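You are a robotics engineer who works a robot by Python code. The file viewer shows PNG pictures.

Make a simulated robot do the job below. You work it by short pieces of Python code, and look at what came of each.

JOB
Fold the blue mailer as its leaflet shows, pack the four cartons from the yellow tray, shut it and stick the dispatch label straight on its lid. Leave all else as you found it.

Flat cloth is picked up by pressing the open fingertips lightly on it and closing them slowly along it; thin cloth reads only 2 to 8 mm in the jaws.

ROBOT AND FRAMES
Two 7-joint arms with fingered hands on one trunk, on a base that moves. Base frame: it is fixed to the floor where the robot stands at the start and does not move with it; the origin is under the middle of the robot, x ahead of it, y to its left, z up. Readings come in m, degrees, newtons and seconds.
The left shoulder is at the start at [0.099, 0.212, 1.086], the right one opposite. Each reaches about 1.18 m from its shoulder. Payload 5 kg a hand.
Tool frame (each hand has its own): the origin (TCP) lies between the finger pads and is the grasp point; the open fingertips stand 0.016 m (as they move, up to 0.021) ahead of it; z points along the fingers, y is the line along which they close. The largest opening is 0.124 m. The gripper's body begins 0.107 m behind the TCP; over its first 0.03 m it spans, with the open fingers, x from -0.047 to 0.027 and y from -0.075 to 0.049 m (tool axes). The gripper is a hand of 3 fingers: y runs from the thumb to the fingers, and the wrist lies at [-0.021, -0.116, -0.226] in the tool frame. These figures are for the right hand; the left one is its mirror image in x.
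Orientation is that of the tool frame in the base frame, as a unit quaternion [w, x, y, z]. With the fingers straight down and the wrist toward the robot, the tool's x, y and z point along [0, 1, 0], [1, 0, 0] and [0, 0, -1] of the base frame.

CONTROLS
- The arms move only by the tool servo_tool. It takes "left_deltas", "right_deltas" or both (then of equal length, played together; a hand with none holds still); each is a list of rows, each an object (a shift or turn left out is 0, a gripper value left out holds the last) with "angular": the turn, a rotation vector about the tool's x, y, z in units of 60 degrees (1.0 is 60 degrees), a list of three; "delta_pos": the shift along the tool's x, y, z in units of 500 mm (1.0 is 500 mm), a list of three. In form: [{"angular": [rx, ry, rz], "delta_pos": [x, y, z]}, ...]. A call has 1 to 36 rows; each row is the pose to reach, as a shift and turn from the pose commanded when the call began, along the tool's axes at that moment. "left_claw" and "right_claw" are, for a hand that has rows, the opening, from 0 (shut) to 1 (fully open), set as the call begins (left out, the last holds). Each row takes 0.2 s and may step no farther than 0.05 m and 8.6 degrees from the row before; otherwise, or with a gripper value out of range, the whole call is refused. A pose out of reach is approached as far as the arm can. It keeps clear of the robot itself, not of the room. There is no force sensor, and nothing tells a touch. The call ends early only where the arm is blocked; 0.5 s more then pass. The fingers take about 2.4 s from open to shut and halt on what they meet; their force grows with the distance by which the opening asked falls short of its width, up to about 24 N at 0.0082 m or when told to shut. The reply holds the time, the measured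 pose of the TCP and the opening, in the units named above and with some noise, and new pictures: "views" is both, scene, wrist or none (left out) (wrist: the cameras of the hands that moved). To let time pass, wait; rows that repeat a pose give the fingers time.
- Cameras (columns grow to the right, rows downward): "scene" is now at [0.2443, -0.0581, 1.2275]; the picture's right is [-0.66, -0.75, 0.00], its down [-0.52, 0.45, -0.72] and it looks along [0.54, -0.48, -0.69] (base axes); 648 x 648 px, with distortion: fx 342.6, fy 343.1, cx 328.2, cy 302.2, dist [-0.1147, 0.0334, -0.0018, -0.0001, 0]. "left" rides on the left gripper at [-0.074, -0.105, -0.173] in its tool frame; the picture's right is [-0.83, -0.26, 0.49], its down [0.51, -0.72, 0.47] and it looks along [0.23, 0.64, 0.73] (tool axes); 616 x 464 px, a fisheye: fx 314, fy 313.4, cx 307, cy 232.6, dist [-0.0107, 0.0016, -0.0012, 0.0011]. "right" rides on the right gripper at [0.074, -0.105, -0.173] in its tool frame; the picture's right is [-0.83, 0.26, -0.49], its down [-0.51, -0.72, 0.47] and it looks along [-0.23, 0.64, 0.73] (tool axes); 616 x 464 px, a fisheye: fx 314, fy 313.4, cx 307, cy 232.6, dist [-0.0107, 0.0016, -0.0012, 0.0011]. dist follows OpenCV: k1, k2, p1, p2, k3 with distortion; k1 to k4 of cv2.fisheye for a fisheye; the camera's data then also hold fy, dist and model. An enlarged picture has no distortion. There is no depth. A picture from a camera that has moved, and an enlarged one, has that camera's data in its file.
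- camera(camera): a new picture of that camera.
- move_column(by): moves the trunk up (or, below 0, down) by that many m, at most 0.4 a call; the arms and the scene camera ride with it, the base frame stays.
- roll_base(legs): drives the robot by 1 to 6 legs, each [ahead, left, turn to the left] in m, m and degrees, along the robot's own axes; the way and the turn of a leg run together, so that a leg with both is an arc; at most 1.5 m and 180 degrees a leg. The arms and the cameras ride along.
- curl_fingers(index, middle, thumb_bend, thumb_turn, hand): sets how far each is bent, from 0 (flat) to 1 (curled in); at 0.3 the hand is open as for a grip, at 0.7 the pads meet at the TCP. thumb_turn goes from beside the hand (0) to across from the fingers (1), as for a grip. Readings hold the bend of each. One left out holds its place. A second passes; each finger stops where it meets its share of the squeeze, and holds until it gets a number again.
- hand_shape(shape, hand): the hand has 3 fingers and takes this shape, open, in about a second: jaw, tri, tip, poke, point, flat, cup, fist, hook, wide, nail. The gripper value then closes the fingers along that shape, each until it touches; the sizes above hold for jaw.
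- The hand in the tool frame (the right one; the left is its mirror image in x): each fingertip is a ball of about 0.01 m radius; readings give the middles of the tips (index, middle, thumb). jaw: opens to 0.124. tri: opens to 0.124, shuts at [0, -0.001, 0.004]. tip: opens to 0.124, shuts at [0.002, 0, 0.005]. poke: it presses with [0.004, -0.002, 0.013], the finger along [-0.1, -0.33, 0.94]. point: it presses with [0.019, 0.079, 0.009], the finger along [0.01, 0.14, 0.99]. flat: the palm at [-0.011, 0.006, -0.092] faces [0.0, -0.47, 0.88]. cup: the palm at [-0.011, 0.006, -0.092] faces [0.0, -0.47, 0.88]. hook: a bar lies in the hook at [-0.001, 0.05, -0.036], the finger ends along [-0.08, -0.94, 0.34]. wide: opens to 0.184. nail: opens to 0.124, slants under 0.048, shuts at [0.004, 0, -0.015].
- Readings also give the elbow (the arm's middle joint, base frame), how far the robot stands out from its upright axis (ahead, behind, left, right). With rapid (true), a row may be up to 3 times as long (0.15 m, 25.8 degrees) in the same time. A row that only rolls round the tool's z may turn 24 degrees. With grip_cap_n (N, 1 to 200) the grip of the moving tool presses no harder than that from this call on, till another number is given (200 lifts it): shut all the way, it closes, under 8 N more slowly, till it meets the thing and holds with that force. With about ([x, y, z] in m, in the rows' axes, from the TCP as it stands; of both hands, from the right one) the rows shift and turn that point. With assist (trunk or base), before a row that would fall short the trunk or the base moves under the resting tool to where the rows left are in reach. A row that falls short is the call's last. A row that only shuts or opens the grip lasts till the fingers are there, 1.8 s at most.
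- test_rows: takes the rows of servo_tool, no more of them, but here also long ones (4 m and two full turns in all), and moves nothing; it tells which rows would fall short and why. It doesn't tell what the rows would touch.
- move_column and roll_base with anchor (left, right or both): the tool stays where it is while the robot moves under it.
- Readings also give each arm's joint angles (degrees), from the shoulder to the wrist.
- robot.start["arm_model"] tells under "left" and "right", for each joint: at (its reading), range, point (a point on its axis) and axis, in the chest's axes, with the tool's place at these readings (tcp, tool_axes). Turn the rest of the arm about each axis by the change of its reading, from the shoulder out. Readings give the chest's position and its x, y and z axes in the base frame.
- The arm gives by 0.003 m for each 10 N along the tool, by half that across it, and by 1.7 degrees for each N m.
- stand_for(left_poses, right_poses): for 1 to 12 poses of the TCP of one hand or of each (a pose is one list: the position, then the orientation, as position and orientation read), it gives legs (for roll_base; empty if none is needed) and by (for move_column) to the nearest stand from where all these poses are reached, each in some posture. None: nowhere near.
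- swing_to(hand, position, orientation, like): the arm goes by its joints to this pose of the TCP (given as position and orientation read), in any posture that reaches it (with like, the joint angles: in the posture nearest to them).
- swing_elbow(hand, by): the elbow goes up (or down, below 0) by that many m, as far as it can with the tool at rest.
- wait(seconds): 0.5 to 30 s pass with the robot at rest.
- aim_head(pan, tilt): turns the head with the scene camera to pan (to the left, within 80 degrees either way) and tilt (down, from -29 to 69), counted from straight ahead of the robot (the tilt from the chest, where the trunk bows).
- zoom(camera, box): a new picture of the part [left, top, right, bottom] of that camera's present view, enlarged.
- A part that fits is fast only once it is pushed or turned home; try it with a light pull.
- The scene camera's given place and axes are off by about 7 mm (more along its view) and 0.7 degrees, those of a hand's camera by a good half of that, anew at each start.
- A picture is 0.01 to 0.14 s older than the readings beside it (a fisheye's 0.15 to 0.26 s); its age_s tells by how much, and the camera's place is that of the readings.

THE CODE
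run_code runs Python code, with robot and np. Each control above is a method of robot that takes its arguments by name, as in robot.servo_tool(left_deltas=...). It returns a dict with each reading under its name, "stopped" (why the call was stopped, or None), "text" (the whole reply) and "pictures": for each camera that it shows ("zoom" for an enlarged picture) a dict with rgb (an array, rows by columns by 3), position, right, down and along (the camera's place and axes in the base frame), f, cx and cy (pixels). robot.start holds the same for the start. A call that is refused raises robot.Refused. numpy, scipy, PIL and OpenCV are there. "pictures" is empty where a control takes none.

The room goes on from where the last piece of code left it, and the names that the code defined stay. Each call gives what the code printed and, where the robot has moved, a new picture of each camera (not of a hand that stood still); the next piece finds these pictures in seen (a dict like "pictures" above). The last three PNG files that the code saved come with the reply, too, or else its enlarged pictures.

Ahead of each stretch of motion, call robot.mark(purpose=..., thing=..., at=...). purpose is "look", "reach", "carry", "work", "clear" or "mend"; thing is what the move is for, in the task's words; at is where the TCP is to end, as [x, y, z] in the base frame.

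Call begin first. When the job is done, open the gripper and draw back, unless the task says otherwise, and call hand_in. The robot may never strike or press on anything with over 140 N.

Request:
begin()

```text
The code runs in /workdir/runs/start0.
t: 0.0
left_position: [0.8127, -0.0231, 1.1349]
left_orientation: [0.0, 0.707, 0.707, 0.0]
left_finger_gap: 0.1239
left_shape: jaw
left_bend: [0.3, 0.3, 0.3, 0.97]
left_fingertips: [[-0.0094, 0.0717, 0.0045], [0.0159, 0.0706, 0.0053], [0.0002, -0.0716, 0.0023]]
left_joint angles: [119.9, 13.4, -45.0, 92.0, 43.8, -115.2, 50.2]
left_elbow: [0.5696, 0.2972, 1.062]
right_position: [0.3907, -0.5726, 1.1363]
right_orientation: [0.0, 0.707, 0.707, 0.0]
right_finger_gap: 0.1236
right_shape: jaw
right_bend: [0.3, 0.3, 0.3, 0.97]
right_fingertips: [[0.0091, 0.0702, 0.0044], [-0.0154, 0.0719, 0.005], [0.0003, -0.0722, 0.0015]]
right_joint angles: [18.2, 72.3, 78.7, 123.0, 93.7, -114.2, 17.2]
right_elbow: [0.07, -0.6787, 0.9768]
trunk travel left (down, up): [-0.275, 0.288]
robot x, y, heading: [0.0029, 0.0004, 0.4]
stands out: [0.908, 0.297, 0.387, 0.752]
chest position: [0.0822, -0.0001, 1.098]
chest axes: [[0.8074, 0.0, -0.59], [0.0, 1.0, 0.0], [0.59, 0.0, 0.8074]]
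head pan, tilt: [-41.2, 43.7]
at 0 s; pictures: scene, right, left
```

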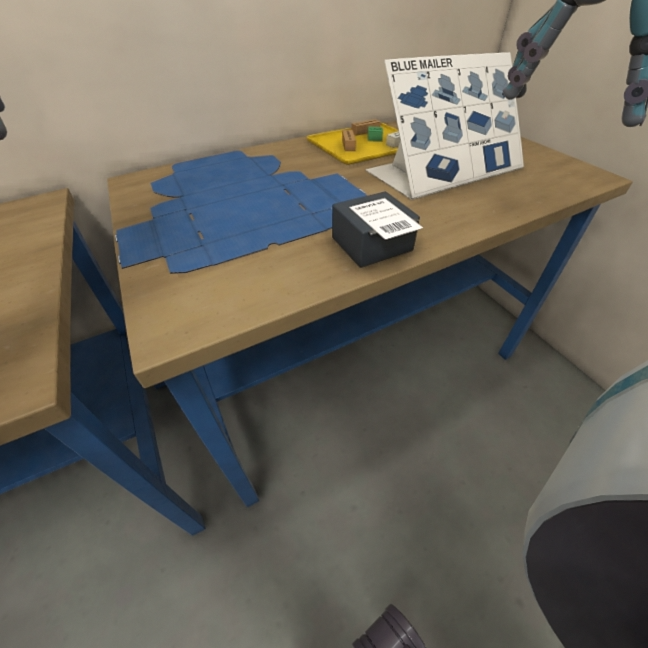

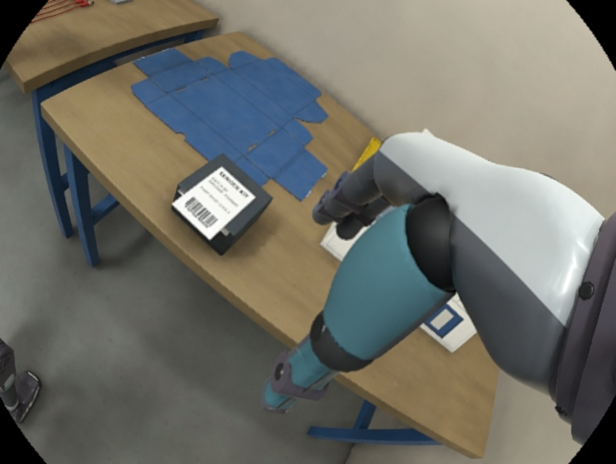

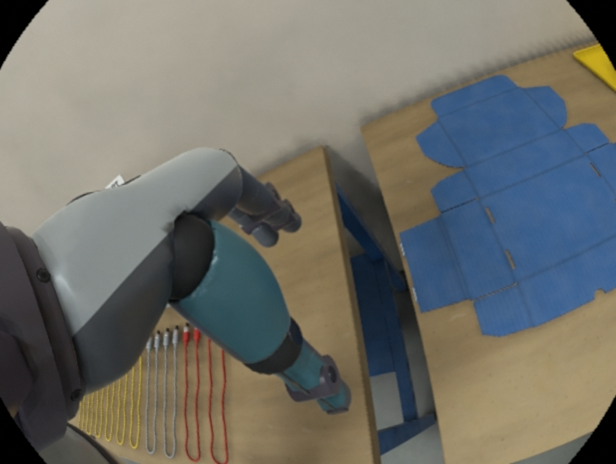

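```python
print(robot.start.keys())
for k,v in robot.start.items():
    if k not in ('pictures','text'): print(k, v)
for c,p in robot.start['pictures'].items():
    print(c, {k:v for k,v in p.items() if k!='rgb'})
r=robot.zoom(camera='scene', box=[375,45,535,205])
print(r['text'])
r=robot.zoom(camera='scene', box=[385,55,460,130])
r=robot.zoom(camera='scene', box=[450,55,525,130])
```

```text
dict_keys(['stopped', 'text', 't', 'left_position', 'left_orientation', 'left_finger_gap', 'left_shape', 'left_bend', 'left_fingertips', 'left_joint angles', 'left_elbow', 'right_position', 'right_orientation', 'right_finger_gap', 'right_shape', 'right_bend', 'right_fingertips', 'right_joint angles', 'right_elbow', 'trunk travel left (down, up)', 'robot x, y, heading', 'stands out', 'chest position', 'chest axes', 'head pan, tilt', 'pictures', 'arm_model'])
stopped None
t 0.0
left_position [0.8127, -0.0231, 1.1349]
left_orientation [0.0, 0.707, 0.707, 0.0]
left_finger_gap 0.1239
left_shape jaw
left_bend [0.3, 0.3, 0.3, 0.97]
left_fingertips [[-0.0094, 0.0717, 0.0045], [0.0159, 0.0706, 0.0053], [0.0002, -0.0716, 0.0023]]
left_joint angles [119.9, 13.4, -45.0, 92.0, 43.8, -115.2, 50.2]
left_elbow [0.5696, 0.2972, 1.062]
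right_position [0.3907, -0.5726, 1.1363]
right_orientation [0.0, 0.707, 0.707, 0.0]
right_finger_gap 0.1236
right_shape jaw
right_bend [0.3, 0.3, 0.3, 0.97]
right_fingertips [[0.0091, 0.0702, 0.0044], [-0.0154, 0.0719, 0.005], [0.0003, -0.0722, 0.0015]]
right_joint angles [18.2, 72.3, 78.7, 123.0, 93.7, -114.2, 17.2]
right_elbow [0.07, -0.6787, 0.9768]
trunk travel left (down, up) [-0.275, 0.288]
robot x, y, heading [0.0029, 0.0004, 0.4]
stands out [0.908, 0.297, 0.387, 0.752]
chest position [0.0822, -0.0001, 1.098]
chest axes [[0.8074, 0.0, -0.59], [0.0, 1.0, 0.0], [0.59, 0.0, 0.8074]]
head pan, tilt [-41.2, 43.7]
arm_model {'left': {'at': [119.89, 13.37, -45.02, 91.95, 43.85, -115.17, 50.23], 'range': [[-66.0, 170.0], [-23.0, 147.0], [-147.0, 147.0], [2.0, 144.0], [-164.0, 164.0], [-115.0, 115.0], [-172.0, 172.0]], 'point': [[0.02, 0.1279, 0.0], [0.02, 0.2117, 0.0], [0.1411, 0.2449, 0.0696], [0.416, 0.2976, 0.2569], [0.4122, 0.2068, 0.3708], [0.3404, -0.0021, 0.5743], [0.3931, -0.0021, 0.5583]], 'axis': [[0.0, -1.0, 0.0], [-0.4983, 0.0, 0.867], [-0.8435, -0.2312, -0.4848], [0.4941, -0.6877, -0.5318], [0.2391, 0.6956, -0.6774], [-0.2227, -0.6398, -0.7356], [-0.9571, -0.0001, 0.2899]], 'slides': [False, False, False, False, False, False, False], 'tcp': [0.567, -0.0235, 0.4605], 'tool_axes': [[-0.0002, 1.0, -0.0001], [0.8075, 0.0002, 0.5899], [0.5899, 0.0, -0.8075]]}, 'right': {'at': [18.15, 72.33, 78.74, 123.01, 93.69, -114.2, 17.18], 'range': [[-66.0, 170.0], [-23.0, 147.0], [-147.0, 147.0], [2.0, 144.0], [-164.0, 164.0], [-115.0, 115.0], [-172.0, 172.0]], 'point': [[0.02, -0.128, 0.0], [0.02, -0.2117, 0.0], [0.0336, -0.3485, -0.0414], [0.0614, -0.6783, -0.1039], [0.0424, -0.6747, 0.0406], [0.0004, -0.5938, 0.3267], [0.053, -0.5938, 0.3108]], 'axis': [[0.0, -1.0, 0.0],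 [-0.9502, 0.0, -0.3115], [0.0945, -0.9528, -0.2884], [-0.9899, -0.0593, -0.1288], [-0.1401, 0.2695, 0.9528], [0.0855, -0.9554, 0.2828], [0.9572, -0.0001, -0.2896]], 'slides': [False, False, False, False, False, False, False], 'tcp': [0.2269, -0.5724, 0.213], 'tool_axes': [[0.0001, 1.0, 0.0], [0.8073, 0.0, 0.5901], [0.5901, -0.0001, -0.8073]]}}
scene {'position': array([ 0.2443, -0.0581,  1.2275]), 'right': array([-0.6586, -0.7525,  0.    ]), 'down': array([-0.5198,  0.4549, -0.7231]), 'along': array([ 0.5441, -0.4762, -0.6908]), 'f': 342.6, 'cx': 328.2, 'cy': 302.2, 'fy': 343.1, 'dist': array([-1.147e-01,  3.340e-02, -1.800e-03, -1.000e-04,  0.000e+00]), 'model': 'radial', 'age_s': 0.047}
right {'position': array([ 0.2877, -0.4979,  1.3091]), 'right': array([ 0.2603, -0.8309,  0.4919]), 'down': array([-0.7215, -0.5059, -0.4727]), 'along': array([ 0.6416, -0.2318, -0.7311]), 'f': 314.0, 'cx': 307.0, 'cy': 232.6, 'fy': 313.4, 'dist': array([-0.0107,  0.0016, -0.0012,  0.0011]), 'model': 'fisheye', 'age_s': 0.213}
left {'position': array([ 0.7076, -0.0961,  1.3087]), 'right': array([-0.2605, -0.8307, -0.492 ]), 'down': array([-0.7219,  0.506 , -0.4721]), 'along': array([ 0.6412,  0.2323, -0.7315]), 'f': 314.0, 'cx': 307.0, 'cy': 232.6, 'fy': 313.4, 'dist': array([-0.0107,  0.0016, -0.0012,  0.0011]), 'model': 'fisheye', 'age_s': 0.222}
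3.57 times; it has an f, cx and cy of its own
at 0 s; pictures: 002_zoom.png, 003_zoom.png, 004_zoom.png
```

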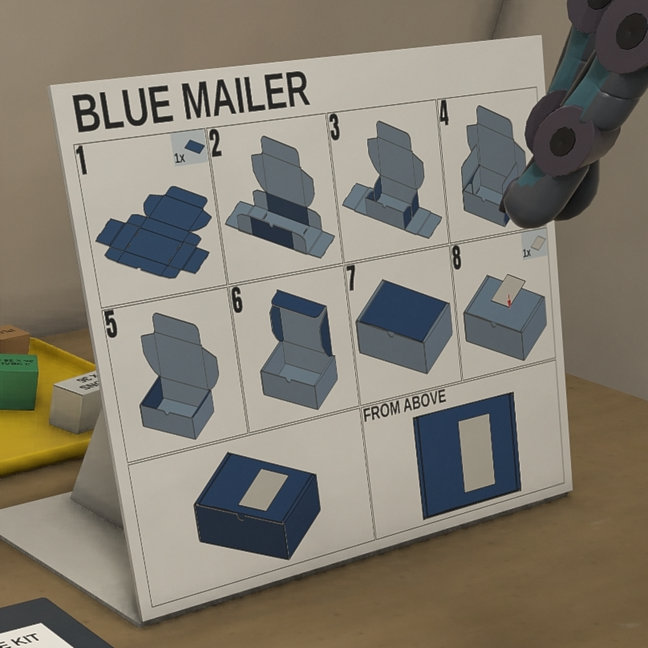

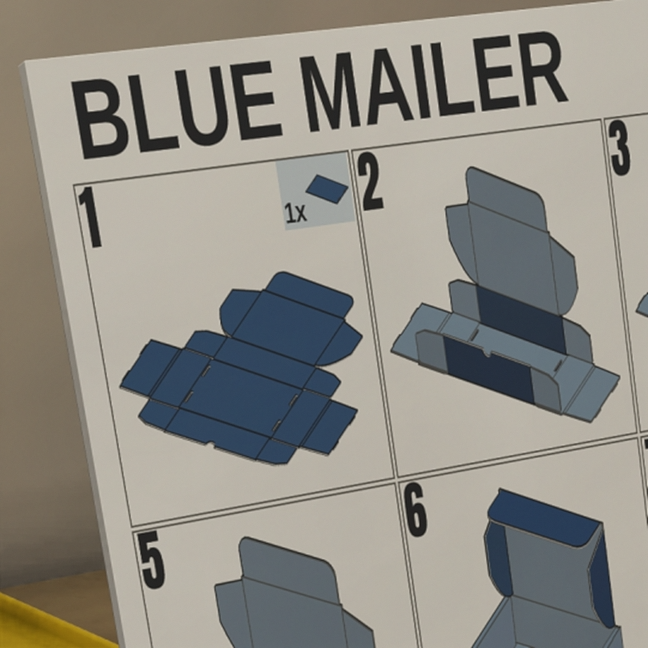

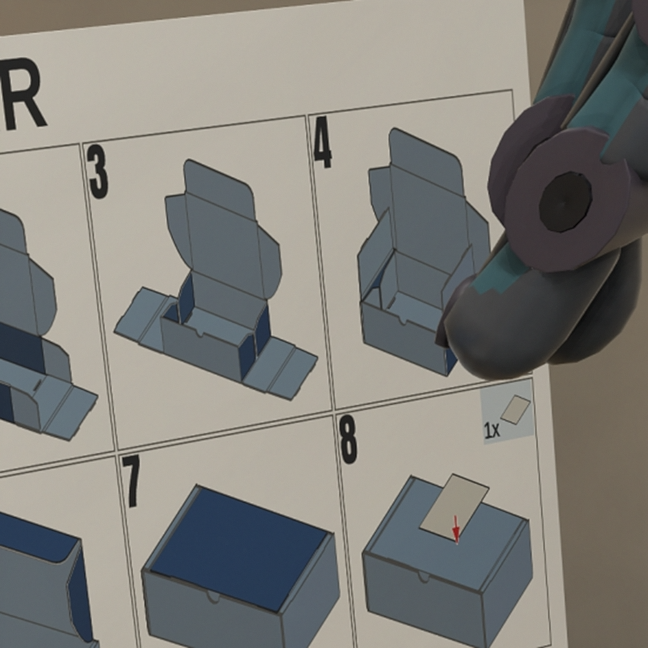

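```python
r=robot.zoom(camera='scene', box=[400,95,470,165])
r=robot.zoom(camera='scene', box=[455,110,530,185])
r=robot.zoom(camera='scene', box=[105,90,385,370])
```

```text
at 0 s; pictures: 005_zoom.png, 006_zoom.png, 007_zoom.png
```

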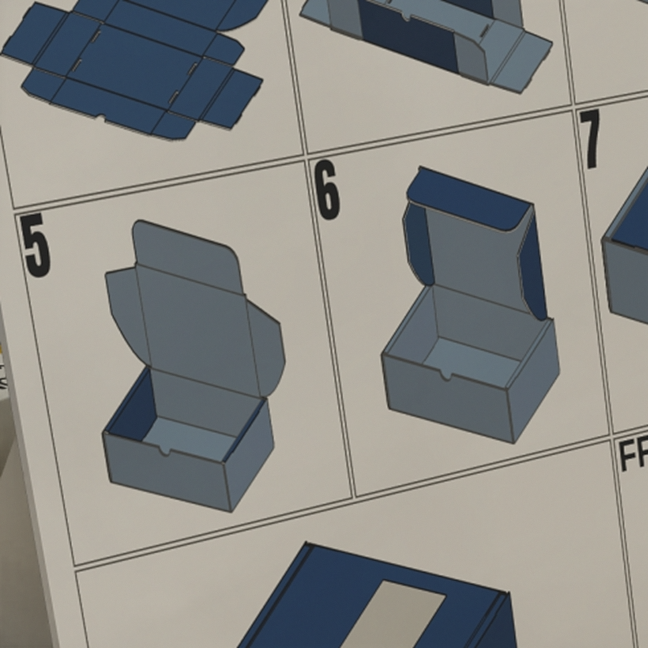

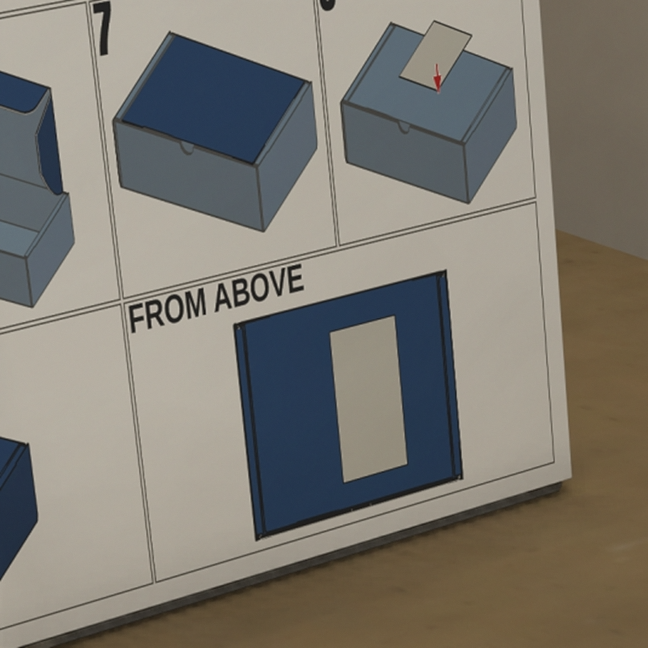

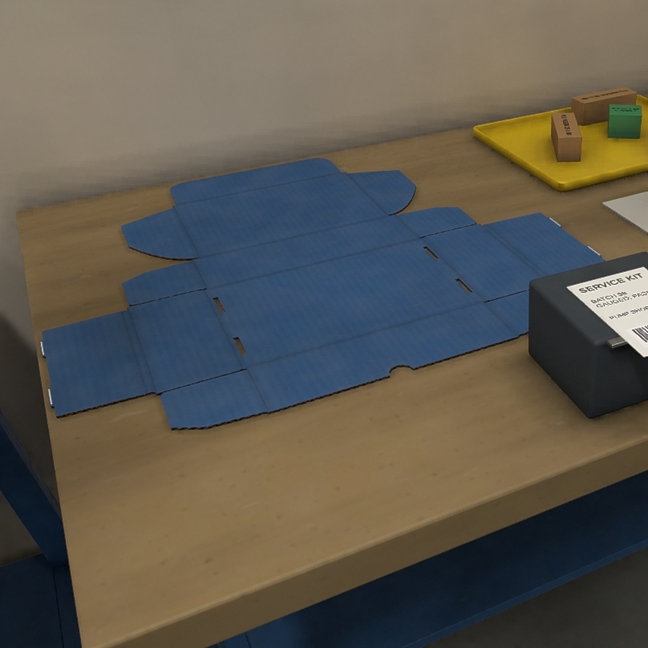

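```python
r=robot.zoom(camera='scene', box=[300,90,410,200])
r=robot.zoom(camera='scene', box=[320,170,430,280])
r=robot.zoom(camera='left', box=[370,60,616,350])
```

```text
at 0 s; pictures: 008_zoom.png, 009_zoom.png, 010_zoom.png
```

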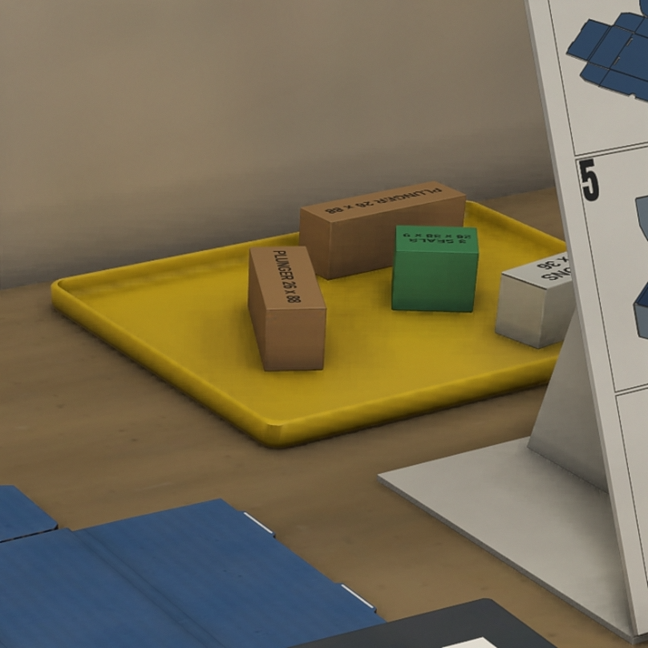

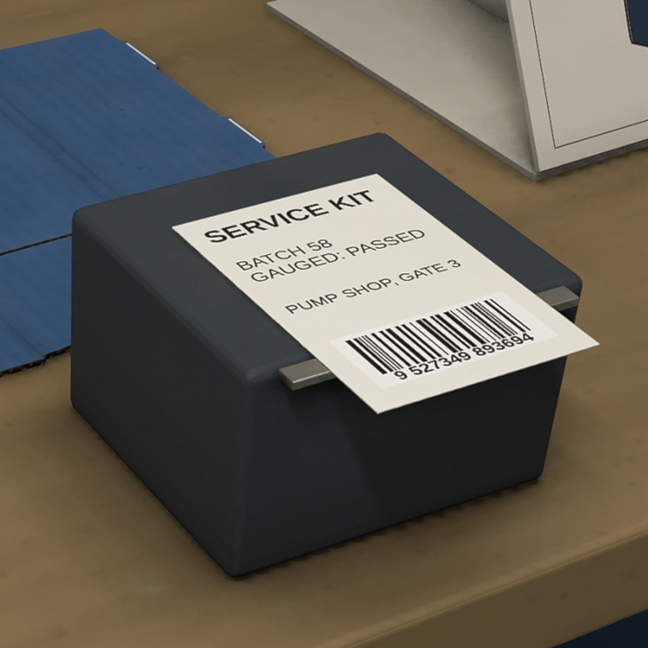

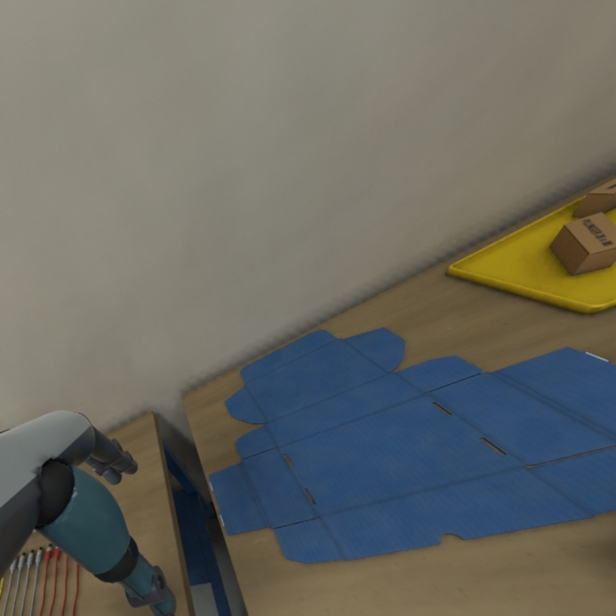

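```python
import cv2, os
from PIL import Image
from scipy.spatial.transform import Rotation as Rot
np.set_printoptions(precision=4, suppress=True, linewidth=160)
def camK(p):
    return np.array([[p['f'],0,p['cx']],[0,p.get('fy',p['f']),p['cy']],[0,0,1.]])
def camR(p):
    return np.stack([p['right'],p['down'],p['along']],1)  # cam->base
def ray(p,uv):
    uv=np.array(uv,float).reshape(-1,1,2)
    K=camK(p); m=p.get('model',None); d=p.get('dist',None)
    if m=='fisheye': n=cv2.fisheye.undistortPoints(uv,K,np.array(d,float).reshape(4,1))
    elif d is not None and np.any(d): n=cv2.undistortPointsIter(uv,K,np.array(d,float),None,None,(cv2.TERM_CRITERIA_COUNT|cv2.TERM_CRITERIA_EPS,100,1e-9))
    else: n=cv2.undistortPoints(uv,K,None)
    n=n.reshape(-1,2); v=np.c_[n,np.ones(len(n))]@camR(p).T
    return v/np.linalg.norm(v,axis=1,keepdims=True)
def proj(p,X):
    X=np.array(X,float).reshape(-1,3); c=(X-np.array(p['position']))@camR(p)
    K=camK(p); m=p.get('model',None); d=p.get('dist',None)
    if m=='fisheye':
        r=np.hypot(c[:,0],c[:,1]); th=np.arctan2(r,c[:,2]); k=d
        td=th*(1+k[0]*th**2+k[1]*th**4+k[2]*th**6+k[3]*th**8)
        s=td/np.maximum(r,1e-9); x=c[:,0]*s; y=c[:,1]*s
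    else:
        z=np.maximum(c[:,2],1e-6); x=c[:,0]/z; y=c[:,1]/z
        if d is not None and np.any(d):
            r2=np.minimum(x*x+y*y,3.0); k1,k2,p1,p2,k3=d; s=1+k1*r2+k2*r2*r2+k3*r2**3
            x,y=x*s+2*p1*x*y+p2*(r2+2*x*x), y*s+p1*(r2+2*y*y)+2*p2*x*y
    return np.c_[K[0,0]*x+K[0,2],K[1,1]*y+K[1,2]]
def onz(p,uv,z):
    v=ray(p,uv); o=np.array(p['position']); t=(z-o[2])/v[:,2]
    return o+v*t[:,None]
def tri(obs):
    A=np.zeros((3,3));b=np.zeros(3);L=[]
    for p,uv in obs:
        v=ray(p,uv)[0];o=np.array(p['position']);M=np.eye(3)-np.outer(v,v);A+=M;b+=M@o;L.append((M,o))
    X=np.linalg.solve(A,b)
    return X,[round(float(np.linalg.norm(M@(X-o))),4) for M,o in L]
def ortho(p,z,x0,x1,y0,y1,res=0.001):
    # image: up = +x, left = +y
    xs=np.arange(x1,x0,-res); ys=np.arange(y1,y0,-res)
    XX,YY=np.meshgrid(xs,ys,indexing='ij')
    uv=proj(p,np.c_[XX.ravel(),YY.ravel(),np.full(XX.size,z)]).reshape(*XX.shape,2).astype(np.float32)
    return cv2.remap(np.ascontiguousarray(p['rgb']),uv[...,0],uv[...,1],cv2.INTER_CUBIC)
def save(name,im): Image.fromarray(im).save(name)
S0=robot.start['pictures']
sc,lf,rt=S0['scene'],S0['left'],S0['right']
print('table front-left corner',tri([(sc,(137,375)),(rt,(41,104))]))
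print('table back-left',tri([(sc,(108,179)),(lf,(361,127)),(rt,(238,32))]))
print('notch',tri([(sc,(273,243)),(lf,(598,291)),(rt,(183,133))]))
print('tray corner',tri([(sc,(307,137)),(lf,(574,54))]))
print('front right table',tri([(sc,(631,181)),(rt,(486,448))]))
print(os.listdir('.'))
```

```text
table front-left corner (array([ 0.5994, -0.0303,  0.862 ]), [0.0048, 0.0048])
table back-left (array([ 1.2807, -0.169 ,  0.867 ]), [0.0082, 0.0072, 0.0018])
notch (array([ 0.7277, -0.3277,  0.8637]), [0.0112, 0.0081, 0.0053])
tray corner (array([ 1.1464, -0.7496,  0.8636]), [0.0093, 0.0093])
front right table (array([ 0.3563, -1.2776,  0.8626]), [0.0163, 0.0163])
['now.json', '.link', '.new', '.mark', '.shown', 'printed.txt', 'pics']
at 0 s; pictures: none, as the robot has not moved
```

```python
def grid(im,x0,x1,y0,y1,res,step=0.1):
    im=im.copy()
    for x in np.arange(np.ceil(x0/step)*step,x1,step):
        r=int(round((x1-x)/res)); cv2.line(im,(0,r),(im.shape[1],r),(255,255,0),1); cv2.putText(im,'%.2f'%x,(2,r-2),0,0.4,(255,0,0),1)
    for y in np.arange(np.ceil(y0/step)*step,y1,step):
        c=int(round((y1-y)/res)); cv2.line(im,(c,0),(c,im.shape[0]),(255,255,0),1); cv2.putText(im,'%.2f'%y,(c+2,12),0,0.4,(255,0,0),1)
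    return im
B=(0.25,1.4,-1.45,0.15)
for n,p in (('scene',sc),('left',lf),('right',rt)):
    save('o_%s.png'%n,grid(ortho(p,0.862,*B,res=0.0016),*B,0.0016))
```

```text
at 0 s; pictures: o_scene.png, o_left.png, o_right.png
```

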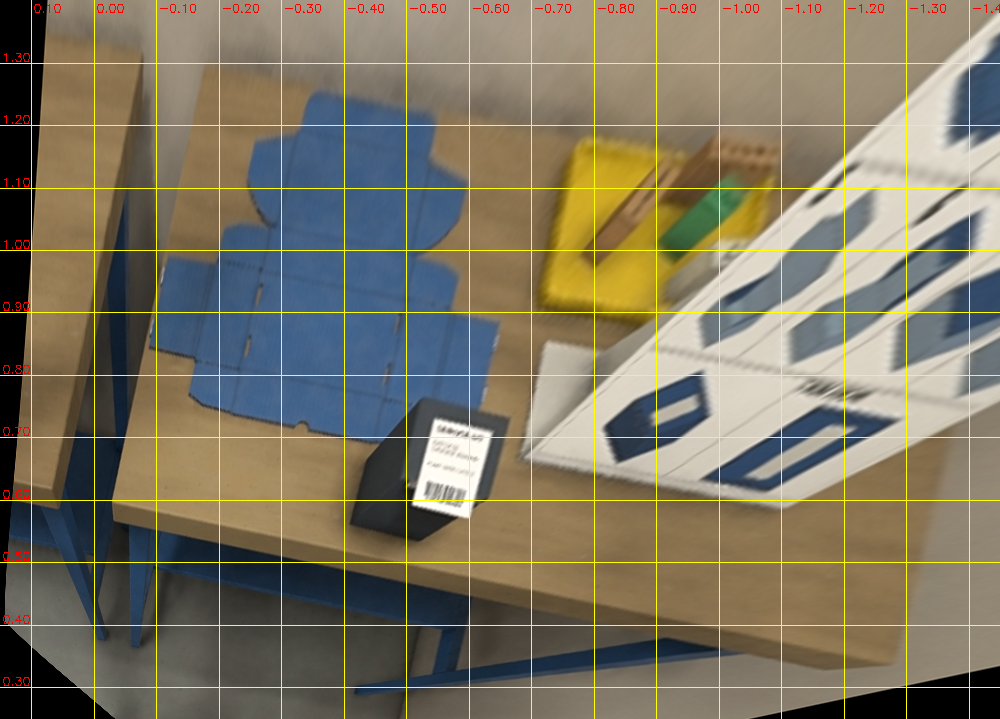

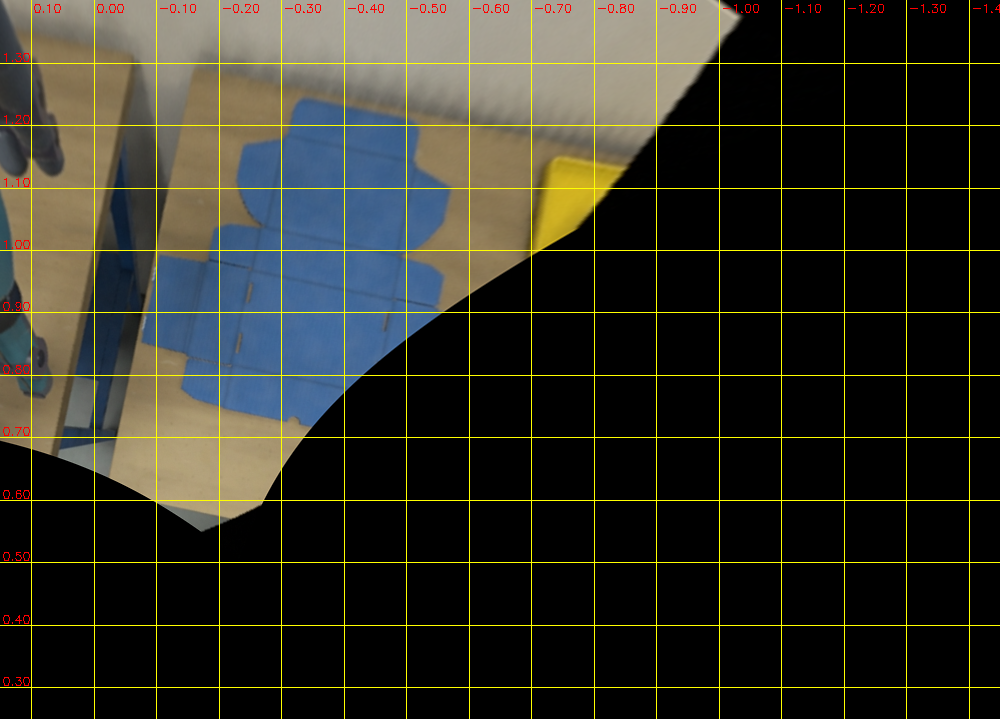

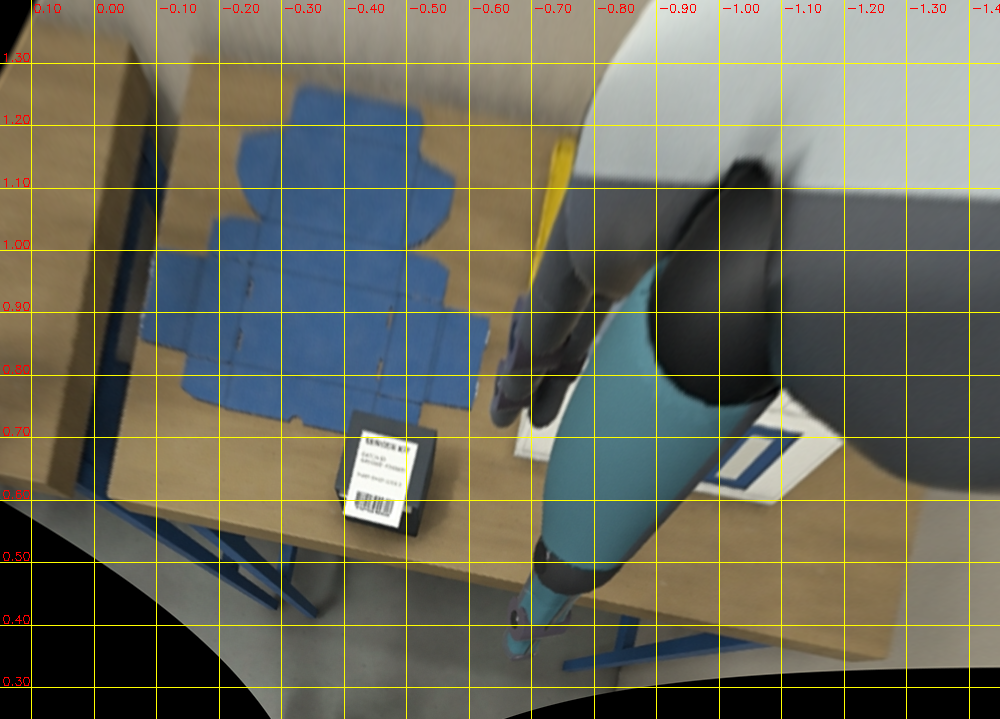

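```python
r=robot.zoom(camera='scene', box=[110,215,170,275])
r=robot.zoom(camera='scene', box=[160,220,220,280])
r=robot.zoom(camera='scene', box=[245,195,305,255])
```

```text
at 0 s; pictures: 011_zoom.png, 012_zoom.png, 013_zoom.png
```

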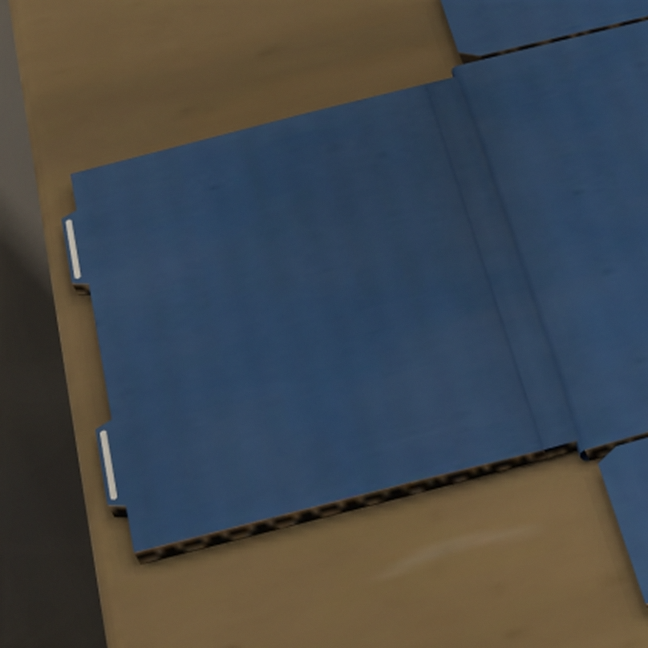

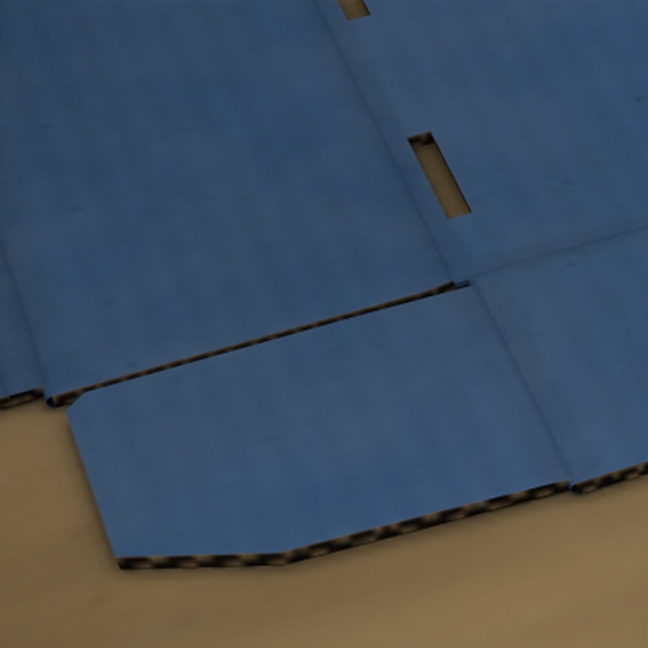

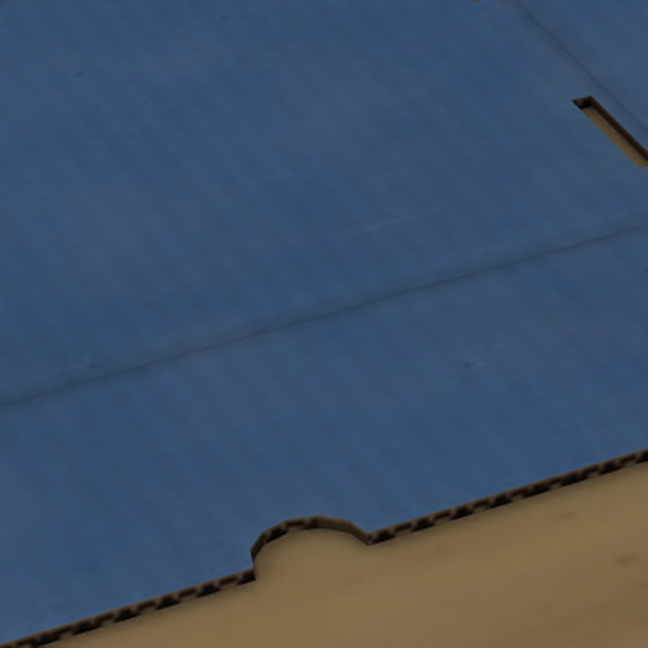

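```python
r=robot.zoom(camera='scene', box=[490,0,648,158])
r=robot.zoom(camera='right', box=[240,320,360,440])
r=robot.zoom(camera='left', box=[210,150,330,270])
```

```text
at 0 s; pictures: 014_zoom.png, 015_zoom.png, 016_zoom.png
```

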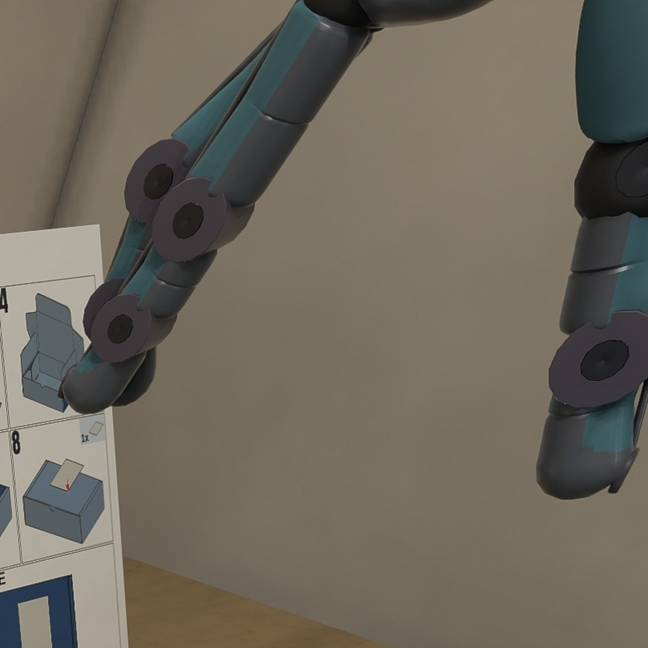

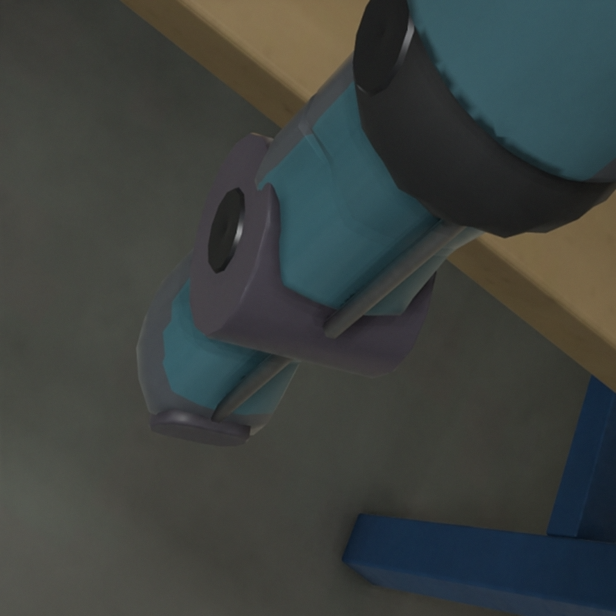

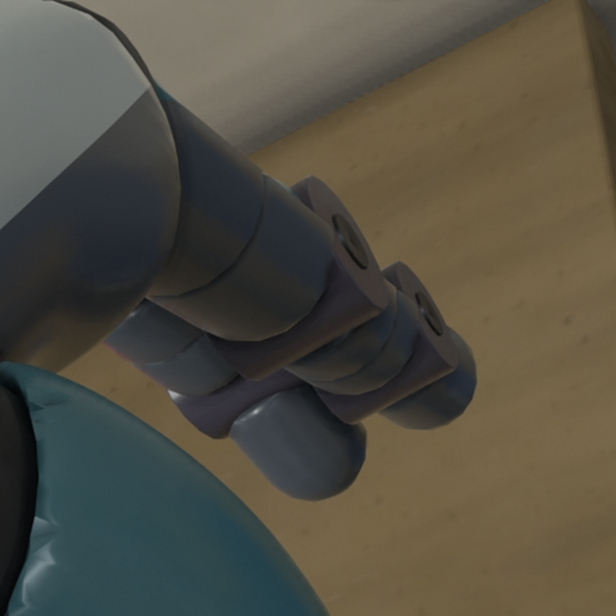

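```python
ST=dict(robot.start)
def upd(r,show=False):
    for k,v in r.items():
        if k not in('pictures',): ST[k]=v
    if show: print(r['text'])
    elif r.get('stopped'): print('STOPPED',r['stopped'])
    return r
robot.mark(purpose='reach',thing='blue mailer',at=[0.94,-0.39,1.135])
r=upd(robot.move_column(by=0.24,anchor='both'),True)
r=upd(robot.roll_base(legs=[[0.171,-0.198,-11.9]]),True)
r=upd(robot.aim_head(pan=-5,tilt=35),True)
print({k:v for k,v in r['pictures']['scene'].items() if k!='rgb'})
```

```text
t: 4.3
left_position: [0.8116, -0.0233, 1.1352]
left_orientation: [-0.001, 0.707, 0.707, 0.0]
left_finger_gap: 0.1239
left_shape: jaw
left_bend: [0.3, 0.3, 0.3, 0.97]
left_fingertips: [[-0.0094, 0.0717, 0.0045], [0.0162, 0.0718, 0.0041], [0.0002, -0.0716, 0.0023]]
left_joint angles: [86.4, 19.3, -56.8, 92.4, 37.0, -95.2, 53.7]
left_elbow: [0.4788, 0.3401, 1.1815]
right_position: [0.3909, -0.5727, 1.1358]
right_orientation: [0.0, 0.707, 0.707, 0.0]
right_finger_gap: 0.1235
right_shape: jaw
right_bend: [0.3, 0.3, 0.3, 0.97]
right_fingertips: [[0.0091, 0.0702, 0.0044], [-0.0154, 0.0719, 0.005], [0.0003, -0.0722, 0.0015]]
right_joint angles: [0.8, 47.7, 56.8, 130.8, 69.0, -102.0, 3.3]
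right_elbow: [-0.0257, -0.5841, 1.0355]
trunk travel left (down, up): [-0.515, 0.048]
robot x, y, heading: [0.0029, 0.0004, 0.4]
stands out: [0.908, 0.26, 0.433, 0.682]
chest position: [0.0236, 0.0001, 1.3351]
chest axes: [[0.9549, 0.0, -0.2969], [0.0, 1.0, 0.0], [0.2969, 0.0, 0.9549]]
head pan, tilt: [-41.2, 43.7]
t: 7.2
left_position: [0.9406, -0.4063, 1.1346]
left_orientation: [0.0, 0.777, 0.63, 0.0]
left_finger_gap: 0.1239
left_shape: jaw
left_bend: [0.3, 0.3, 0.3, 0.97]
left_fingertips: [[-0.0094, 0.0717, 0.0045], [0.0162, 0.0718, 0.0041], [0.0002, -0.0716, 0.0023]]
left_joint angles: [86.4, 19.3, -56.8, 92.4, 36.9, -95.2, 53.7]
left_elbow: [0.6903, 0.0189, 1.1833]
right_position: [0.4158, -0.8563, 1.1365]
right_orientation: [0.0, 0.776, 0.63, 0.0]
right_finger_gap: 0.1235
right_shape: jaw
right_bend: [0.3, 0.3, 0.3, 0.97]
right_fingertips: [[0.0091, 0.0702, 0.0044], [-0.0154, 0.0719, 0.005], [0.0003, -0.0722, 0.0015]]
right_joint angles: [0.8, 47.7, 56.8, 130.8, 69.1, -102.0, 3.4]
right_elbow: [0.0069, -0.7857, 1.0364]
trunk travel left (down, up): [-0.514, 0.049]
robot x, y, heading: [0.1527, -0.2171, -11.5]
stands out: [0.908, 0.26, 0.433, 0.682]
chest position: [0.173, -0.221, 1.3354]
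chest axes: [[0.9344, -0.1968, -0.2969], [0.2061, 0.9785, -0.0001], [0.2905, -0.0611, 0.9549]]
head pan, tilt: [-41.2, 43.7]
t: 8.7
left_position: [0.9405, -0.4062, 1.1348]
left_orientation: [0.0, 0.777, 0.63, 0.0]
left_finger_gap: 0.1239
left_shape: jaw
left_bend: [0.3, 0.3, 0.3, 0.97]
left_fingertips: [[-0.0094, 0.0717, 0.0045], [0.0162, 0.0718, 0.0041], [0.0002, -0.0716, 0.0023]]
left_joint angles: [86.4, 19.3, -56.7, 92.4, 37.0, -95.2, 53.7]
left_elbow: [0.6903, 0.0189, 1.1833]
right_position: [0.4156, -0.8563, 1.1366]
right_orientation: [0.0, 0.776, 0.63, 0.0]
right_finger_gap: 0.1235
right_shape: jaw
right_bend: [0.3, 0.3, 0.3, 0.97]
right_fingertips: [[0.0091, 0.0702, 0.0044], [-0.0154, 0.0719, 0.005], [0.0003, -0.0722, 0.0015]]
right_joint angles: [0.8, 47.7, 56.8, 130.8, 69.0, -102.0, 3.4]
right_elbow: [0.0069, -0.7857, 1.0364]
trunk travel left (down, up): [-0.514, 0.049]
robot x, y, heading: [0.1526, -0.2171, -11.5]
stands out: [0.908, 0.26, 0.433, 0.682]
chest position: [0.1728, -0.221, 1.3354]
chest axes: [[0.9344, -0.1968, -0.2968], [0.2061, 0.9785, 0.0], [0.2904, -0.0612, 0.9549]]
head pan, tilt: [-4.9, 35.1]
{'position': array([ 0.3263, -0.2614,  1.5048]), 'right': array([-0.2895, -0.9572,  0.    ]), 'down': array([-0.55  ,  0.1663, -0.8185]), 'along': array([ 0.7834, -0.2369, -0.5746]), 'f': 342.6, 'cx': 328.2, 'cy': 302.2, 'fy': 343.1, 'dist': array([-0.1147,  0.0334, -0.0018, -0.0001,  0.    ]), 'model': 'radial', 'age_s': 0.043}
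at 9 s; pictures: scene, right, left
```

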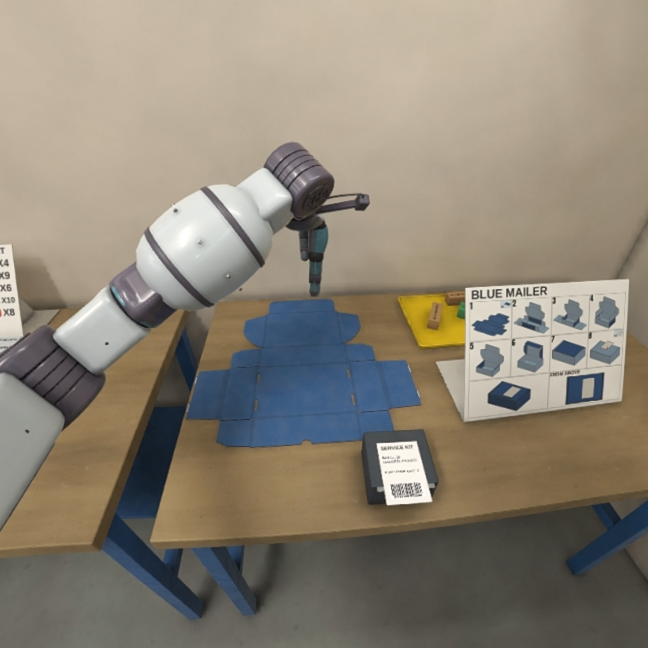

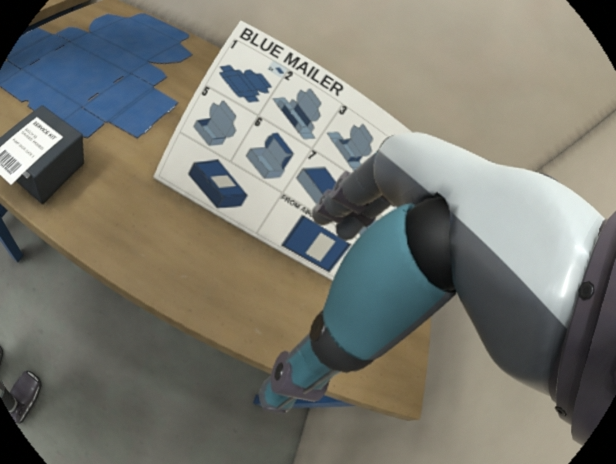

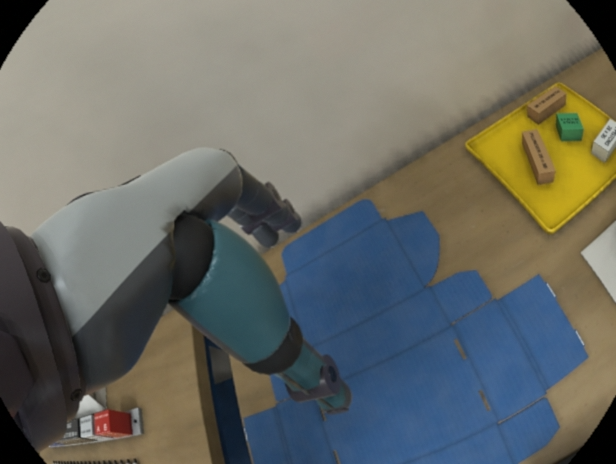

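```python
def zoom(cam,box):
    return robot.zoom(camera=cam,box=[int(b) for b in box])['pictures']['zoom']
S1=dict(seen)
zL=zoom('scene',[455,265,640,435])
zB=zoom('scene',[180,250,430,500])
zH=zoom('scene',[240,135,400,305])
print({k:v for k,v in zB.items() if k!='rgb'})
```

```text
{'position': array([ 0.3263, -0.2614,  1.5048]), 'right': array([-0.2895, -0.9572,  0.    ]), 'down': array([-0.55  ,  0.1663, -0.8185]), 'along': array([ 0.7834, -0.2369, -0.5746]), 'f': 840.0, 'cx': 385.5, 'cy': 131.7, 'age_s': 0.043}
at 9 s; pictures: 021_zoom.png, 022_zoom.png, 023_zoom.png
```

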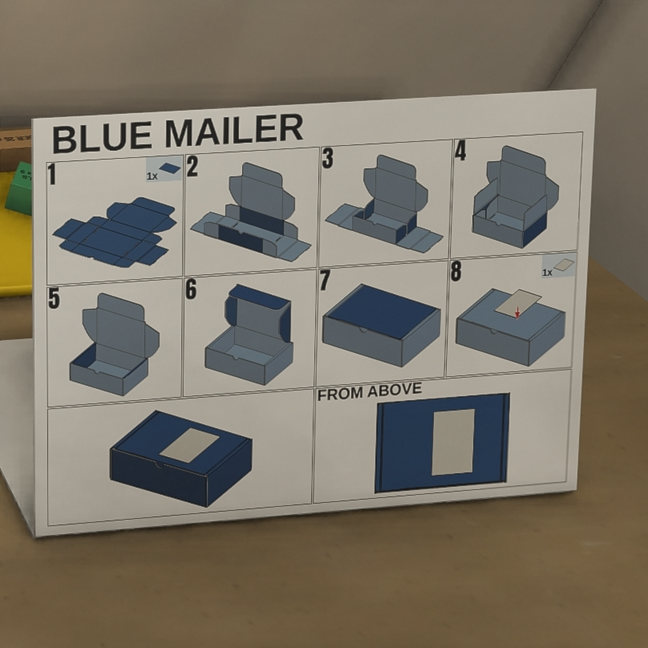

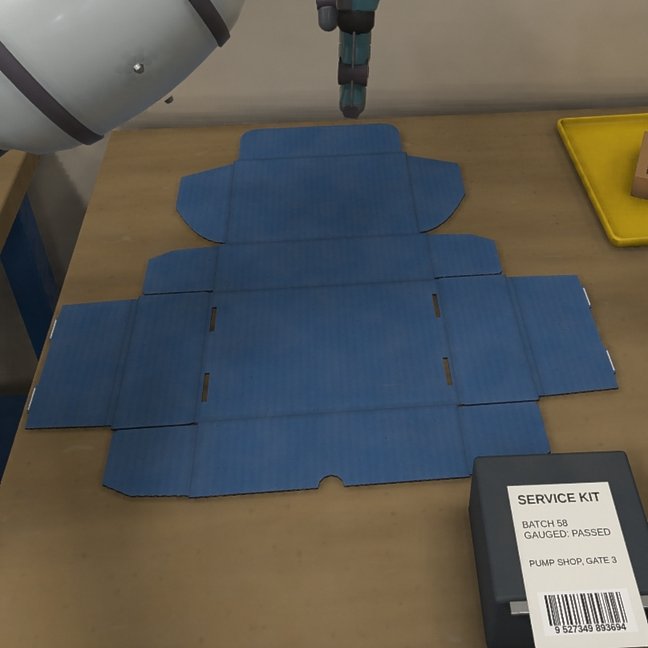

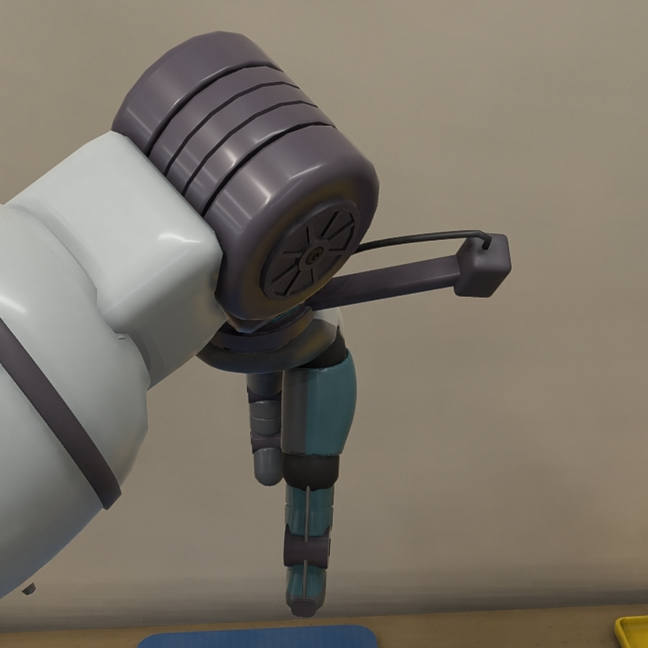

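```python
z1=zoom('scene',[545,290,630,375])
z2=zoom('scene',[548,350,630,420])
z3=zoom('scene',[468,335,555,420])
```

```text
at 9 s; pictures: 024_zoom.png, 025_zoom.png, 026_zoom.png
```

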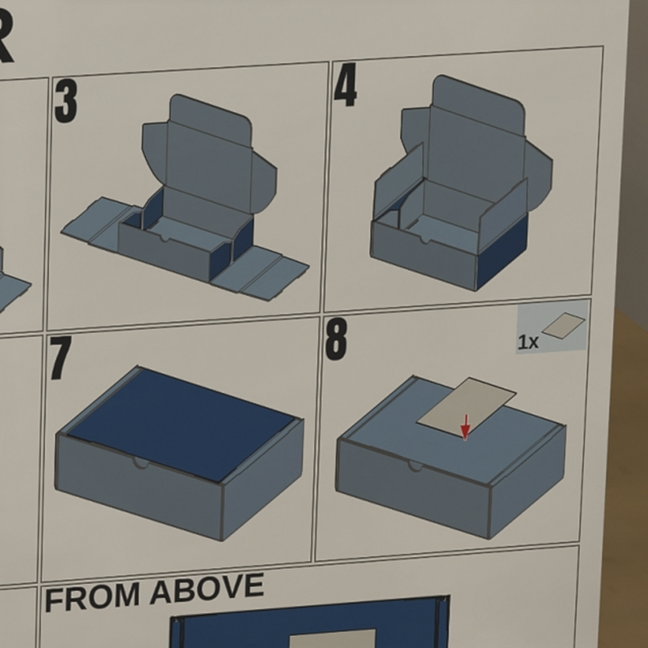

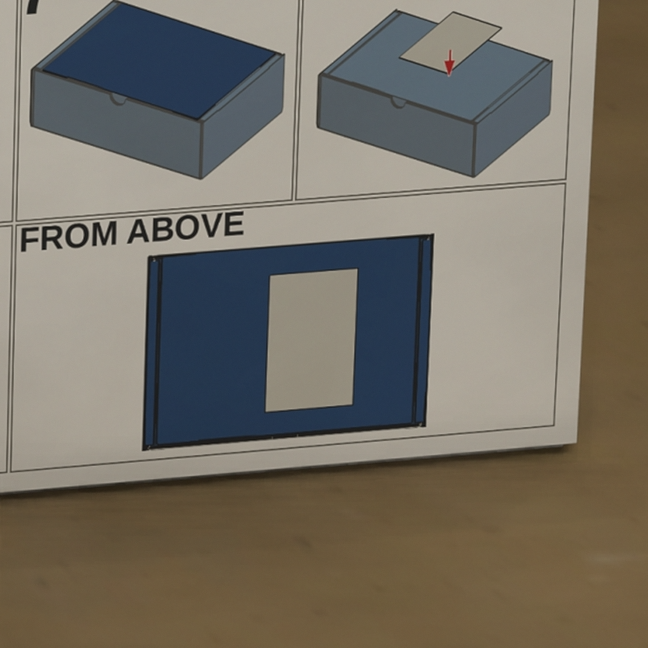

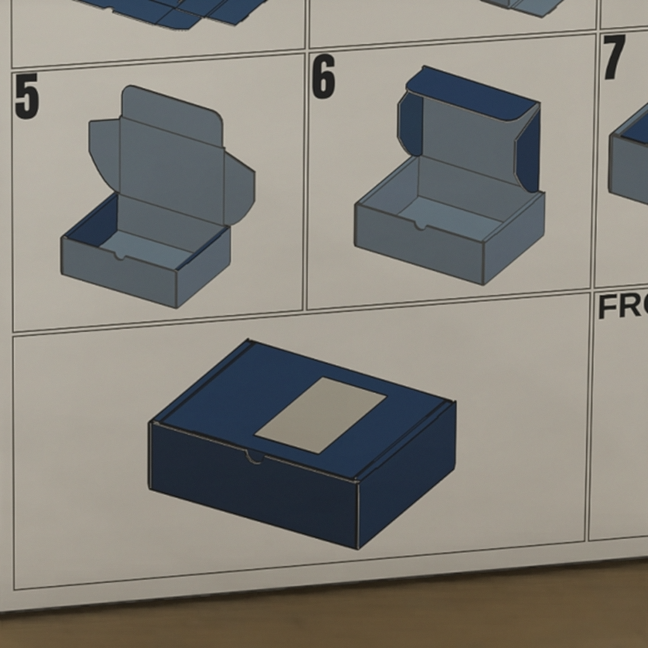

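```python
class Frame:
    def __init__(s,o,deg):
        s.o=np.array(o,float); s.deg=deg; s.R=Rot.from_euler('z',deg,degrees=True).as_matrix()
    def w(s,p): return np.array(p,float)@s.R.T+s.o
    def l(s,p): return (np.array(p,float)-s.o)@s.R
def orthoF(p,F,z,a0,a1,b0,b1,res=0.0005,step=None):
    xs=np.arange(a1,a0,-res); ys=np.arange(b1,b0,-res)
    XX,YY=np.meshgrid(xs,ys,indexing='ij')
    uv=proj(p,F.w(np.c_[XX.ravel(),YY.ravel(),np.full(XX.size,z)])).reshape(*XX.shape,2).astype(np.float32)
    im=cv2.remap(np.ascontiguousarray(p['rgb']),uv[...,0],uv[...,1],cv2.INTER_CUBIC)
    if step:
        ov=im.copy()
        for x in np.arange(np.ceil(a0/step)*step,a1,step):
            r=int(round((a1-x)/res)); cv2.line(ov,(0,r),(im.shape[1],r),(255,255,0),1)
        for y in np.arange(np.ceil(b0/step)*step,b1,step):
            c=int(round((b1-y)/res)); cv2.line(ov,(c,0),(c,im.shape[0]),(255,255,0),1)
        im=cv2.addWeighted(im,0.75,ov,0.25,0)
        for x in np.arange(np.ceil(a0/step)*step,a1,step):
            r=int(round((a1-x)/res)); cv2.putText(im,'%.2f'%x,(2,r-2),0,0.4,(255,60,60),1)
        for y in np.arange(np.ceil(b0/step)*step,b1,step):
            c=int(round((b1-y)/res)); cv2.putText(im,'%.2f'%y,(c+2,12),0,0.4,(255,60,60),1)
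    return im
def enh(im,g=1.6): return np.clip(im.astype(float)*g,0,255).astype(np.uint8)
F0=Frame([0.865,-0.362,0.862],-11.7)
zlf=zoom('left',[230,190,600,464])
save('a.png',orthoF(dict(zB,rgb=enh(zB['rgb'])),F0,0.003,-0.2,0.4,-0.3,0.3,0.0006,0.05))
save('b.png',orthoF(dict(S1['left'],rgb=enh(S1['left']['rgb'])),F0,0.003,-0.2,0.4,-0.3,0.3,0.0006,0.05))
```

```text
at 9 s; pictures: a.png, b.png
```

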